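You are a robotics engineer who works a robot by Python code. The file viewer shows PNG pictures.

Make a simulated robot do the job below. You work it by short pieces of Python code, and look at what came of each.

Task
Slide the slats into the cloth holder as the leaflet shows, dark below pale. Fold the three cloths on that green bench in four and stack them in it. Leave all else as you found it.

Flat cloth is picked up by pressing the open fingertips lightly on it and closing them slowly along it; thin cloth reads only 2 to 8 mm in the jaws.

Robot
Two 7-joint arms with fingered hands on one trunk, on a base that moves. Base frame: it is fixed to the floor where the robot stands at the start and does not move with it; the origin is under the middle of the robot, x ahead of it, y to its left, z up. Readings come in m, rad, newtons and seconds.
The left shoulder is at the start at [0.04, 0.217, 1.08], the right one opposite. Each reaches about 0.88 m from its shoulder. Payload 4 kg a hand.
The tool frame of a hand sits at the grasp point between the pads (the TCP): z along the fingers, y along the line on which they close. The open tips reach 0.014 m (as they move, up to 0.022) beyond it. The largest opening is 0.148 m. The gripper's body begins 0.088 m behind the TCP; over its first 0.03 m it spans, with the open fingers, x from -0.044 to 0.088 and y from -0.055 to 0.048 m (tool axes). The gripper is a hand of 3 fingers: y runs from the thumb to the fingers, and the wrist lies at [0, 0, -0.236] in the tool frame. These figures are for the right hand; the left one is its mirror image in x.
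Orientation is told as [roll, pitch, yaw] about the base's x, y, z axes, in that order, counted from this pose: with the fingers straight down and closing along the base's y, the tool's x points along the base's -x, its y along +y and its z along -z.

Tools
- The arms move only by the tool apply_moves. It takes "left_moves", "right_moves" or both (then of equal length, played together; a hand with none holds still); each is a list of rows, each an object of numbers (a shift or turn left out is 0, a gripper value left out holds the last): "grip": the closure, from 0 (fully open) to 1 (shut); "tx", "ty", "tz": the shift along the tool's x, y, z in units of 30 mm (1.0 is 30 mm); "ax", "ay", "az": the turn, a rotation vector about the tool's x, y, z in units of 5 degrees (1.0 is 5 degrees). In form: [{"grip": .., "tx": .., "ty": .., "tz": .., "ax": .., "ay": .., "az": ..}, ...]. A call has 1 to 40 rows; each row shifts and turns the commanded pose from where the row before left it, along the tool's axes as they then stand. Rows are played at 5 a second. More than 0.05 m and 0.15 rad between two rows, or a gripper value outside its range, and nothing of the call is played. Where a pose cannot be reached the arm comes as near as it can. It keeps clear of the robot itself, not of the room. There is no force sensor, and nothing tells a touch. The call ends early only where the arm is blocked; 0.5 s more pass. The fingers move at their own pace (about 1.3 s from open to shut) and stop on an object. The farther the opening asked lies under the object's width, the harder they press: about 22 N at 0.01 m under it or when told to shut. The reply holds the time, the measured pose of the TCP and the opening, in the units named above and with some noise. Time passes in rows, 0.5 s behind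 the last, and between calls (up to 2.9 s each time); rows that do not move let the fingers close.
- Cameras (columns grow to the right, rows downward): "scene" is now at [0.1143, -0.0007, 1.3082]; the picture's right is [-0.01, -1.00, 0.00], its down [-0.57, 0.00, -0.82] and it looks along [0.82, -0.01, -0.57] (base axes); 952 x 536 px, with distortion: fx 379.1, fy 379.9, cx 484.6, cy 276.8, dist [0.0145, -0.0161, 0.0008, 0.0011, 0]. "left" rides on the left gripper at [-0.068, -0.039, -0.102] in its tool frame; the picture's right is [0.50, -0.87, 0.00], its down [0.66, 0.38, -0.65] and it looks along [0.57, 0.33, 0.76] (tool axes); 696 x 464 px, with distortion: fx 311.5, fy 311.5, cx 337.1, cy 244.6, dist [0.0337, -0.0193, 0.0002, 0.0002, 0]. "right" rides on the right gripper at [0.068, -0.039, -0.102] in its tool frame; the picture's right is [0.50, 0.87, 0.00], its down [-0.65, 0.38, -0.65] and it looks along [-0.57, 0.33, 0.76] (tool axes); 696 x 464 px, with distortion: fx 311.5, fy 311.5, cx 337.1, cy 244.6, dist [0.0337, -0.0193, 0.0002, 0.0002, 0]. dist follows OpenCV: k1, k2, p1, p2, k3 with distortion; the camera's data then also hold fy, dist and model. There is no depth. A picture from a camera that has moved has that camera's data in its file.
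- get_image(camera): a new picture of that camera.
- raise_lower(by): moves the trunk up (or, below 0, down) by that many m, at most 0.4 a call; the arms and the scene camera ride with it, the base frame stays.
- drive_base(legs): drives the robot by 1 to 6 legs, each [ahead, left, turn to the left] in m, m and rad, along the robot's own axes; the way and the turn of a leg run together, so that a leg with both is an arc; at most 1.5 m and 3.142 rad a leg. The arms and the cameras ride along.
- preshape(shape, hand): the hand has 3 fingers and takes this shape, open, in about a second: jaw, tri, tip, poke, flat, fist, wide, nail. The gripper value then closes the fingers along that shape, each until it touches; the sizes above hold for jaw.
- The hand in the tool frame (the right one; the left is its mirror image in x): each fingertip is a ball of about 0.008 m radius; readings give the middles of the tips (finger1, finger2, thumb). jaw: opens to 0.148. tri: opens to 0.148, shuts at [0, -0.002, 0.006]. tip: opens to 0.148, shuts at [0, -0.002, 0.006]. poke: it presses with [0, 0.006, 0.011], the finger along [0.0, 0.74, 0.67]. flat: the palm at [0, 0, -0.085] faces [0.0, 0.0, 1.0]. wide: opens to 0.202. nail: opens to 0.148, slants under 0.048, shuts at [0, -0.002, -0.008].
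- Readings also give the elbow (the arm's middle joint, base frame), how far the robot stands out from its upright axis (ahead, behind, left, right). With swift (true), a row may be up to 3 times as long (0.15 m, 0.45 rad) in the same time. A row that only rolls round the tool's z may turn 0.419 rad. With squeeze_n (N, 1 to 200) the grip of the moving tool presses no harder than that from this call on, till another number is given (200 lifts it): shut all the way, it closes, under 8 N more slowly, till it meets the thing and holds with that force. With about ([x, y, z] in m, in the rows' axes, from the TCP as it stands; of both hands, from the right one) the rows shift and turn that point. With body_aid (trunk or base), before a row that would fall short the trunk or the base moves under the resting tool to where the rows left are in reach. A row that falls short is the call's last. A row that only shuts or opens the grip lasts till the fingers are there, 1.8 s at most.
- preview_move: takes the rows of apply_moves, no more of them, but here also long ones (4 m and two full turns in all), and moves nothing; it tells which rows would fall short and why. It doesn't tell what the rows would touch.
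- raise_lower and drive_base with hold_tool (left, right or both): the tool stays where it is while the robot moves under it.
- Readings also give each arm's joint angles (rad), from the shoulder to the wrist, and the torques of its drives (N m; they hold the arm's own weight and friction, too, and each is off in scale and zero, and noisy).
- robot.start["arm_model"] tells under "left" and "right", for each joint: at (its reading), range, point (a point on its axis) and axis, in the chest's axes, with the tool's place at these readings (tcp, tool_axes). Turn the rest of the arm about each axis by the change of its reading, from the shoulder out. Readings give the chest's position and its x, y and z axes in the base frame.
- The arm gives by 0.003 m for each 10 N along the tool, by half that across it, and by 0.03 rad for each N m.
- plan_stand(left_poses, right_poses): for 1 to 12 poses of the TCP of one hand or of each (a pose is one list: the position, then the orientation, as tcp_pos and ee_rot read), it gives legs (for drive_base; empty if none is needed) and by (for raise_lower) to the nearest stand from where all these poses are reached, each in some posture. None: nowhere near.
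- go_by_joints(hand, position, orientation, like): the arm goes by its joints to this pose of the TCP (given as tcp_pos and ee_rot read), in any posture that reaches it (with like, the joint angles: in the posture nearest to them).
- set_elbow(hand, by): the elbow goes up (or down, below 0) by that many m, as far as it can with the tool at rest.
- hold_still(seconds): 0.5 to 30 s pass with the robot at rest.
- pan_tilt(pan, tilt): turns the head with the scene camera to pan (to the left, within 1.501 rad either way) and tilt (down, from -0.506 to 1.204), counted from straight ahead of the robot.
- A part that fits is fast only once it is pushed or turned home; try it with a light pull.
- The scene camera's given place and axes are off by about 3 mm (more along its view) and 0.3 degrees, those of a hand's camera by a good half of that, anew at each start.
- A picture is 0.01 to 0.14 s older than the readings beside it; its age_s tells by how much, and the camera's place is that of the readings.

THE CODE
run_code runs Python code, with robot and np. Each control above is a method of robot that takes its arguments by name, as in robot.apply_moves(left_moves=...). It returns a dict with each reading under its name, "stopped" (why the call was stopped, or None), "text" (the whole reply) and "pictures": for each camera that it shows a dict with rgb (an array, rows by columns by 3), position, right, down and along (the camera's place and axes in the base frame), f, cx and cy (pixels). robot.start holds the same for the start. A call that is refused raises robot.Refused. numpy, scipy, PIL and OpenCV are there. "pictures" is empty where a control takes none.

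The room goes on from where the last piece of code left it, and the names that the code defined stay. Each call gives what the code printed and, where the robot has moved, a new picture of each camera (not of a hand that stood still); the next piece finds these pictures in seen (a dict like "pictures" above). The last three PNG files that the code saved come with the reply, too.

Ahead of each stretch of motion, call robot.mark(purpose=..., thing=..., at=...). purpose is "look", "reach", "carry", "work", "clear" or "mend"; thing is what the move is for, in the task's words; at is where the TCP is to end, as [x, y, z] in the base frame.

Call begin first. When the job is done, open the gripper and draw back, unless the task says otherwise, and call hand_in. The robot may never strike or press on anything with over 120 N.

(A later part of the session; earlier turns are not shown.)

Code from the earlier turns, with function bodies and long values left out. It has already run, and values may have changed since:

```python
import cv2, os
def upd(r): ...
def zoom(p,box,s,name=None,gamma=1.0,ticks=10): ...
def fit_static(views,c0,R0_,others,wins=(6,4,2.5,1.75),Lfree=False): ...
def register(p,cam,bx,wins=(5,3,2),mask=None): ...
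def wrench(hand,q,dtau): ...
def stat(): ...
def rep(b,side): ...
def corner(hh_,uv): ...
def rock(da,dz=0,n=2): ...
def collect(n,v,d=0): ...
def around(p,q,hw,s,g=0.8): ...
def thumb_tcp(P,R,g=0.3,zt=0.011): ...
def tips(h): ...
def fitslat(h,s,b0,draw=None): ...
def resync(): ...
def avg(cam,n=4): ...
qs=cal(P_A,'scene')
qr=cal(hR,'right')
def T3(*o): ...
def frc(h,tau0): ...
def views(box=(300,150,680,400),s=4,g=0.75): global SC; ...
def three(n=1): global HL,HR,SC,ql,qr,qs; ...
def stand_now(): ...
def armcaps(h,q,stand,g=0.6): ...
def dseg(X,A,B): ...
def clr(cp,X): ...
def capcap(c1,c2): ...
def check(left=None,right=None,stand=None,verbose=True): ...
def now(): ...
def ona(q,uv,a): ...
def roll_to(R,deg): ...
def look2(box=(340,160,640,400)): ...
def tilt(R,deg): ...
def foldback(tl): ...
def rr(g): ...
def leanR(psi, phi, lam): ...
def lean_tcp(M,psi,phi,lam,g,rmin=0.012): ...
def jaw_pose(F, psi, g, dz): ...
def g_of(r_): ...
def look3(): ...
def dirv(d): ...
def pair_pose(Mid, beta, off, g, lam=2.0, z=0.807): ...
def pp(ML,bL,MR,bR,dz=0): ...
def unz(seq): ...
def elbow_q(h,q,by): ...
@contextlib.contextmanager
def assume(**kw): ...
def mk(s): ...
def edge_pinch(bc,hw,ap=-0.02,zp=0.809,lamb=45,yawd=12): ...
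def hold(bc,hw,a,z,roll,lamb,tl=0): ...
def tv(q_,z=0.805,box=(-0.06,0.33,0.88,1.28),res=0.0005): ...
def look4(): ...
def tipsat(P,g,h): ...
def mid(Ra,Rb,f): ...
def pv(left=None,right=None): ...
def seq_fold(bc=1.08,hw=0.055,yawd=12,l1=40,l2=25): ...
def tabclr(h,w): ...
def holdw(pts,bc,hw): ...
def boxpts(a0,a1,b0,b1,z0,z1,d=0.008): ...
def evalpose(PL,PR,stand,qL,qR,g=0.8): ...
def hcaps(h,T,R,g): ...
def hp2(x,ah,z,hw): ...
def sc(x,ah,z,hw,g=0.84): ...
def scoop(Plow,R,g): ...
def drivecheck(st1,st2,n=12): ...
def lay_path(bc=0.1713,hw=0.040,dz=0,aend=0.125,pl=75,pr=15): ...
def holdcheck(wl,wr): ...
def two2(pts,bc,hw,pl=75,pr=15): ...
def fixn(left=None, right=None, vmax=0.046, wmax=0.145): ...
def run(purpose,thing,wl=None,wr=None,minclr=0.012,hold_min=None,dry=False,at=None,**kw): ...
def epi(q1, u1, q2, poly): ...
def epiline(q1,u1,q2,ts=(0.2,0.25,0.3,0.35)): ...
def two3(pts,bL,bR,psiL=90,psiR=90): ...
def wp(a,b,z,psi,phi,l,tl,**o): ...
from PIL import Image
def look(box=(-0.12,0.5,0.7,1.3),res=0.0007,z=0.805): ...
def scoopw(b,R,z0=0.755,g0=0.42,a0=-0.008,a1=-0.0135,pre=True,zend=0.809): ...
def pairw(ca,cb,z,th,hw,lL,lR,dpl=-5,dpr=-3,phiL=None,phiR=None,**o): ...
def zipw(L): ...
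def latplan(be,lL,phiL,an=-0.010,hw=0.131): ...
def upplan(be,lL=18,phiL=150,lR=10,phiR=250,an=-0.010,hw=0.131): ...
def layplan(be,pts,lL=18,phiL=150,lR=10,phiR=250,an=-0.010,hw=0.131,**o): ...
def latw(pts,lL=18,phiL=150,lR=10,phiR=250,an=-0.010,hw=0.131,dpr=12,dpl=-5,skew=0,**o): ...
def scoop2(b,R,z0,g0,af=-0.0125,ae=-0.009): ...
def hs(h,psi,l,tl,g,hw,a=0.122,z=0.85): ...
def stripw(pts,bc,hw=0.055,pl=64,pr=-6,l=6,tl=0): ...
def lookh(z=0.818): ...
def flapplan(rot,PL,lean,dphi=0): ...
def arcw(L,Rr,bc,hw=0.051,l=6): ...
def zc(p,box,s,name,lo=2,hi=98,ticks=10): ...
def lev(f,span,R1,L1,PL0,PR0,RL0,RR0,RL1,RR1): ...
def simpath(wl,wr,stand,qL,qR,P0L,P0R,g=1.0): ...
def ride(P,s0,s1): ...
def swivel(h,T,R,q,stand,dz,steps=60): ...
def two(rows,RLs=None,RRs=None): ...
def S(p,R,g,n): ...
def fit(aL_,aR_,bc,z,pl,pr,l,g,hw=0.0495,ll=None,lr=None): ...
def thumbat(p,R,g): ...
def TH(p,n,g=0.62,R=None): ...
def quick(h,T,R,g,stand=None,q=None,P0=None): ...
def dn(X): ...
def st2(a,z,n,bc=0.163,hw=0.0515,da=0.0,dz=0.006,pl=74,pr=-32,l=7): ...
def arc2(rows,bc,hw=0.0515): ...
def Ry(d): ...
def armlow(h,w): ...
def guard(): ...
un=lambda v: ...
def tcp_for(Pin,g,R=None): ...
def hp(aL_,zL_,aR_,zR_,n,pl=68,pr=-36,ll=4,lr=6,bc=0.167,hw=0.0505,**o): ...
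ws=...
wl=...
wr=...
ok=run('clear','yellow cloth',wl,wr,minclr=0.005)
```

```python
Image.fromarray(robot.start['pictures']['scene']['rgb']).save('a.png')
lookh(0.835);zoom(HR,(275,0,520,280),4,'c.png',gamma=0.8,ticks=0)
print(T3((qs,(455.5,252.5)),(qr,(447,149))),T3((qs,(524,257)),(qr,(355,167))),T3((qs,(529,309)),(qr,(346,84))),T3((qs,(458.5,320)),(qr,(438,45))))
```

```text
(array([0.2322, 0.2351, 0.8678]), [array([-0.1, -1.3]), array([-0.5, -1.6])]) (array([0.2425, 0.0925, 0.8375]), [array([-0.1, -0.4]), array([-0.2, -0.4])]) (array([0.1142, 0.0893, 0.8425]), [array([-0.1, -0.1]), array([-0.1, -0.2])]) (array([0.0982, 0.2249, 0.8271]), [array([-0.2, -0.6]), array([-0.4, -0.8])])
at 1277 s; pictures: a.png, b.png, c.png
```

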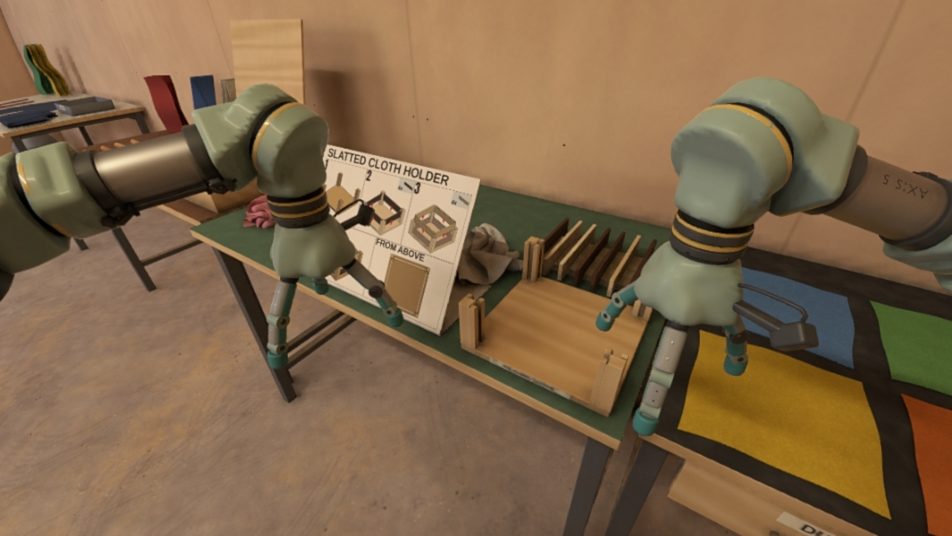

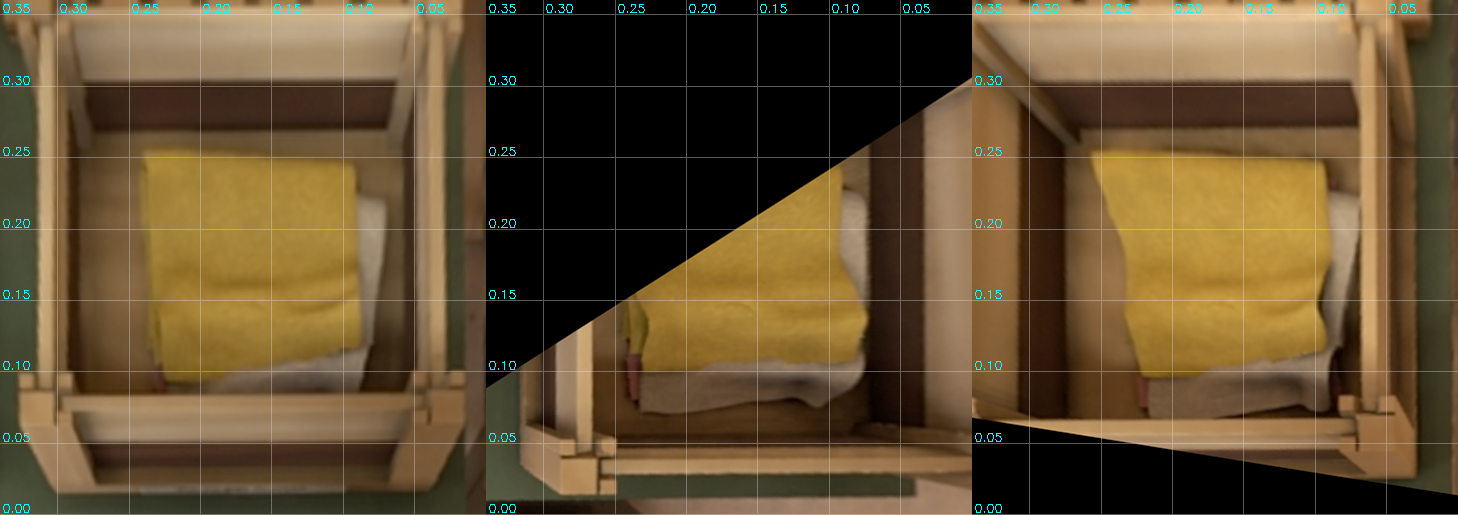

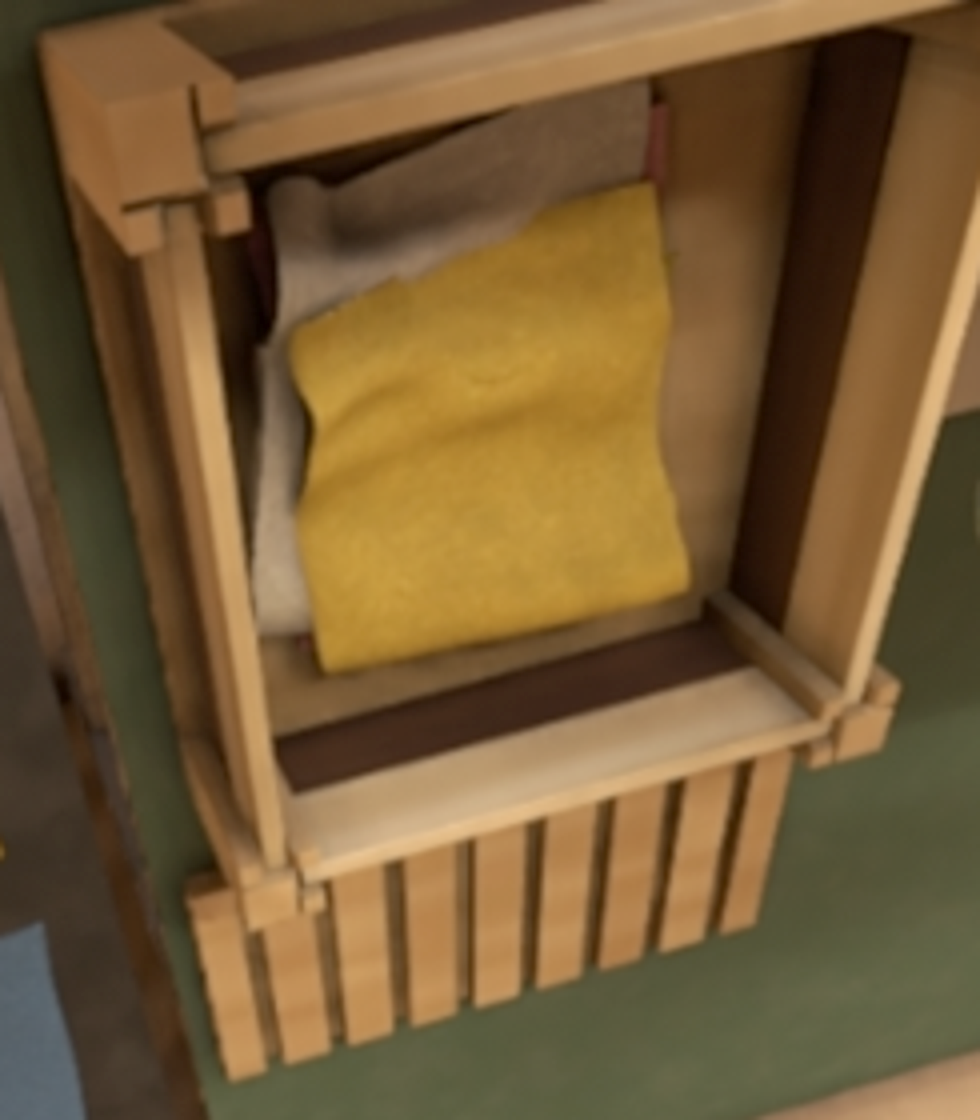

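```python
three(6)
im=HR['rgb'].astype(int);m=((im[...,0]-im[...,2]>85)&(im[...,1]-im[...,2]>62)).astype(np.uint8);m[:,:335]=0;m[175:]=0;m[:,455:]=0
n_,lab_,st_,_=cv2.connectedComponentsWithStats(m);mR=lab_==lab_[110,400]
im=SC['rgb'].astype(int);m=((im[...,0]-im[...,2]>80)&(im[...,1]-im[...,2]>55)).astype(np.uint8);m[:,:445]=0;m[:,540:]=0;m[:245]=0;m[325:]=0
n_,lab_,st_,_=cv2.connectedComponentsWithStats(m);mS=lab_==lab_[280,490]
leftS=[(np.where(mS[y])[0].min()-0.5,y) for y in range(254,320,3) if mS[y].any()];topS=[(x,np.where(mS[:,x])[0].min()-0.5) for x in range(457,524,4)]
for y in range(50,150,10):
    u=(np.where(mR[y])[0].max()+0.5,y);print('left edge',u,epi(qr,u,qs,leftS))
for x in range(360,448,12):
    u=(x,np.where(mR[:,x])[0].max()+0.5);print('fold',u,epi(qr,u,qs,topS))
zc(HR,(330,20,470,185),7,'c.png');zc(SC,(440,240,545,330),9,'a.png')
```

```text
Traceback (most recent call last):
  File "code497", line 8, in <module>
    u=(np.where(mR[y])[0].max()+0.5,y);print('left edge',u,epi(qr,u,qs,leftS))
       ~~~~~~~~~~~~~~~~~~~~~~^^
ValueError: zero-size array to reduction operation maximum which has no identity
at 1277 s; pictures: none, as the robot has not moved
```

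```python
def ymask(p,box,seed):
    im=p['rgb'].astype(float)+1;m=((im[...,2]/im[...,0]<0.33)&(im[...,1]/im[...,0]>0.66)&(im[...,0]>70)).astype(np.uint8)
    mm=np.zeros_like(m);mm[box[1]:box[3],box[0]:box[2]]=m[box[1]:box[3],box[0]:box[2]];mm=cv2.morphologyEx(mm,cv2.MORPH_OPEN,np.ones((3,3),np.uint8))
    _,lb=cv2.connectedComponents(mm);return lb==lb[seed[1],seed[0]]
mR=ymask(HR,(335,30,455,175),(400,120));mS=ymask(SC,(445,245,540,325),(490,275))
leftS=[(np.where(mS[y])[0].min()-0.5,y) for y in range(254,320,3) if mS[y].any()];topS=[(x,np.where(mS[:,x])[0].min()-0.5) for x in range(457,524,4) if mS[:,x].any()]
for y in range(50,150,10):
    if mR[y].any(): u=(np.where(mR[y])[0].max()+0.5,y);print('left edge',u,epi(qr,u,qs,leftS))
for x in range(360,448,12):
    if mR[:,x].any(): u=(x,np.where(mR[:,x])[0].max()+0.5);print('fold',u,epi(qr,u,qs,topS))
zc(HR,(330,20,470,185),7,'c.png');zc(SC,(440,240,545,330),9,'a.png')
```

```text
left edge (np.float64(437.5), 50) (array([0.1055, 0.2262, 0.826 ]), np.float64(0.0))
left edge (np.float64(441.5), 60) (array([0.122 , 0.2384, 0.8183]), np.float64(0.1))
left edge (np.float64(443.5), 70) (array([0.1341, 0.2404, 0.8234]), np.float64(0.0))
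left edge (np.float64(443.5), 80) (array([0.1454, 0.2387, 0.8295]), np.float64(0.0))
left edge (np.float64(441.5), 90) (array([0.159 , 0.2376, 0.8292]), np.float64(0.1))
left edge (np.float64(439.5), 100) (array([0.1753, 0.2387, 0.825 ]), np.float64(0.0))
left edge (np.float64(440.5), 110) (array([0.1906, 0.2415, 0.8267]), np.float64(0.0))
left edge (np.float64(443.5), 120) (array([0.1991, 0.2387, 0.8433]), np.float64(0.0))
left edge (np.float64(446.5), 130) (array([0.2099, 0.2386, 0.8555]), np.float64(0.1))
left edge (np.float64(447.5), 140) (array([0.2256, 0.2408, 0.8588]), np.float64(0.0))
fold (360, np.float64(167.5)) (array([0.2424, 0.0992, 0.8441]), np.float64(0.3))
fold (372, np.float64(164.5)) (array([0.2311, 0.1137, 0.8615]), np.float64(0.0))
fold (384, np.float64(161.5)) (array([0.226 , 0.1302, 0.8698]), np.float64(0.0))
fold (396, np.float64(159.5)) (array([0.2265, 0.1488, 0.8721]), np.float64(0.0))
fold (408, np.float64(156.5)) (array([0.2201, 0.1634, 0.8822]), np.float64(0.0))
fold (420, np.float64(154.5)) (array([0.2327, 0.191 , 0.8668]), np.float64(0.0))
fold (432, np.float64(153.5)) (array([0.2531, 0.2255, 0.8434]), np.float64(0.0))
fold (444, np.float64(148.5)) (array([0.2233, 0.222 , 0.8819]), np.float64(0.1))
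at 1277 s; pictures: c.png, a.png
```

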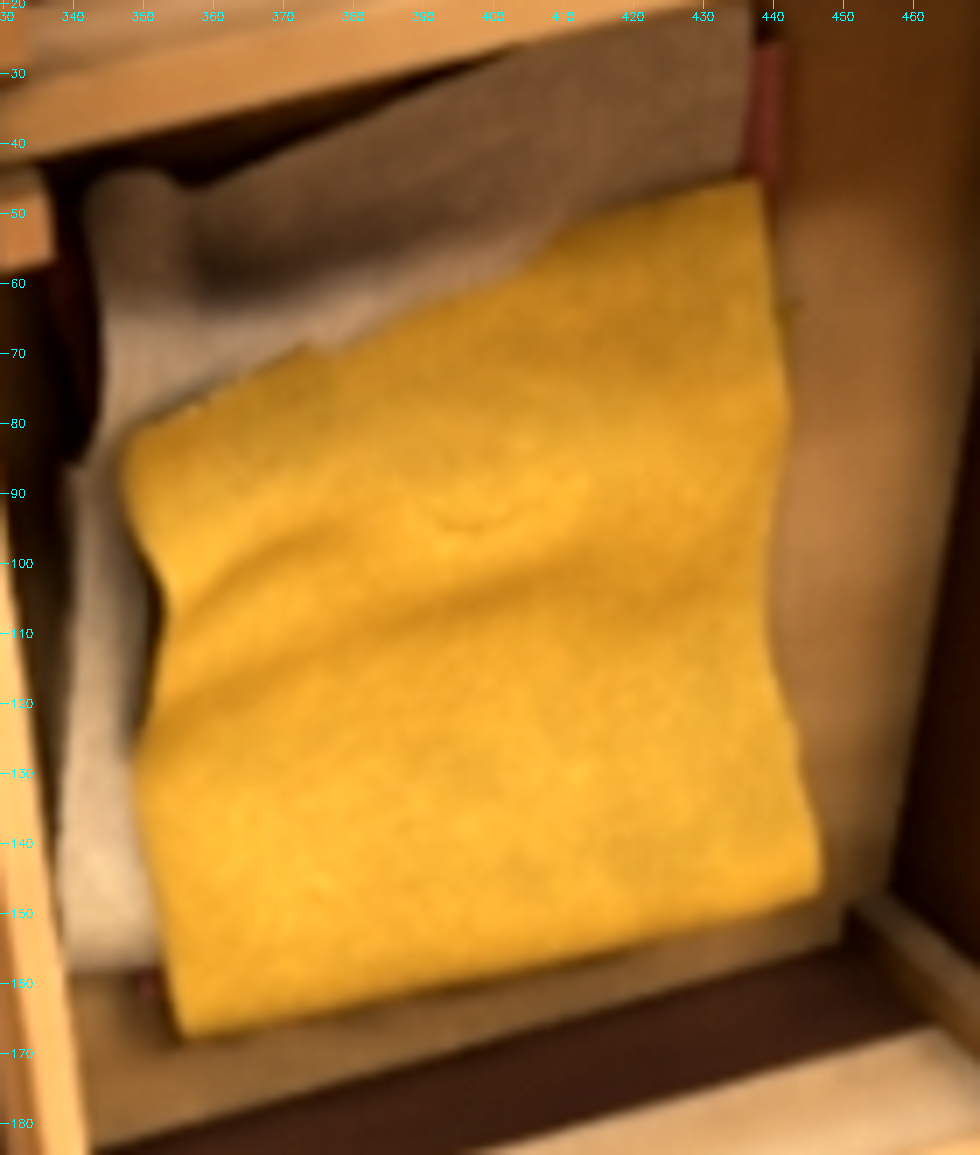

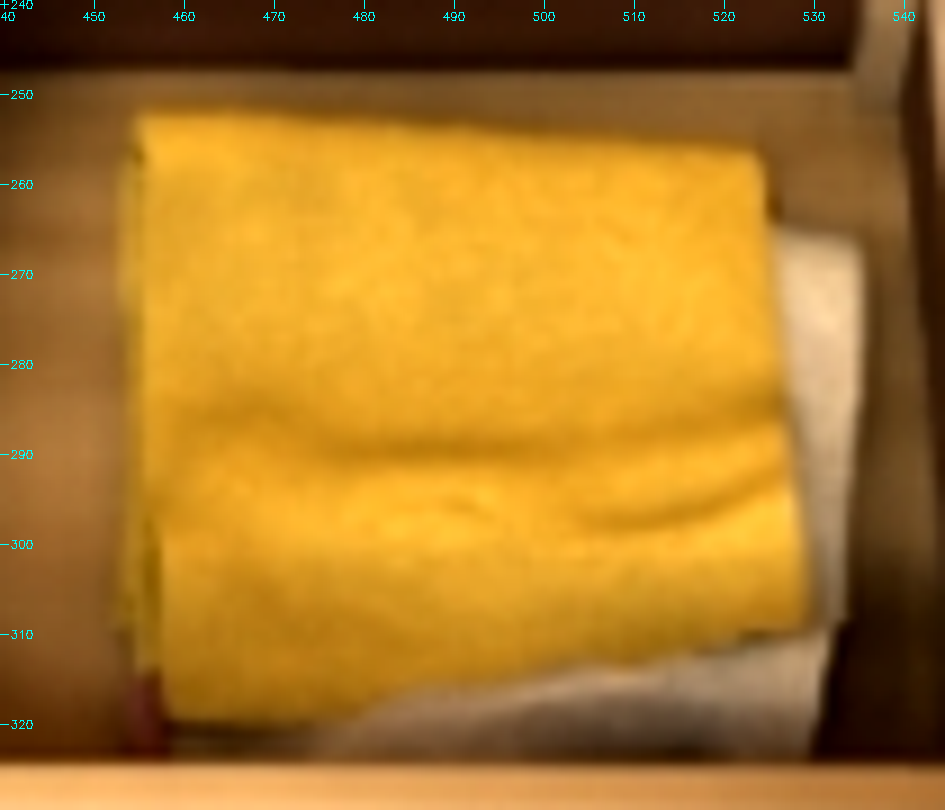

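Request:
hand_in()

```text
Handed in.
```

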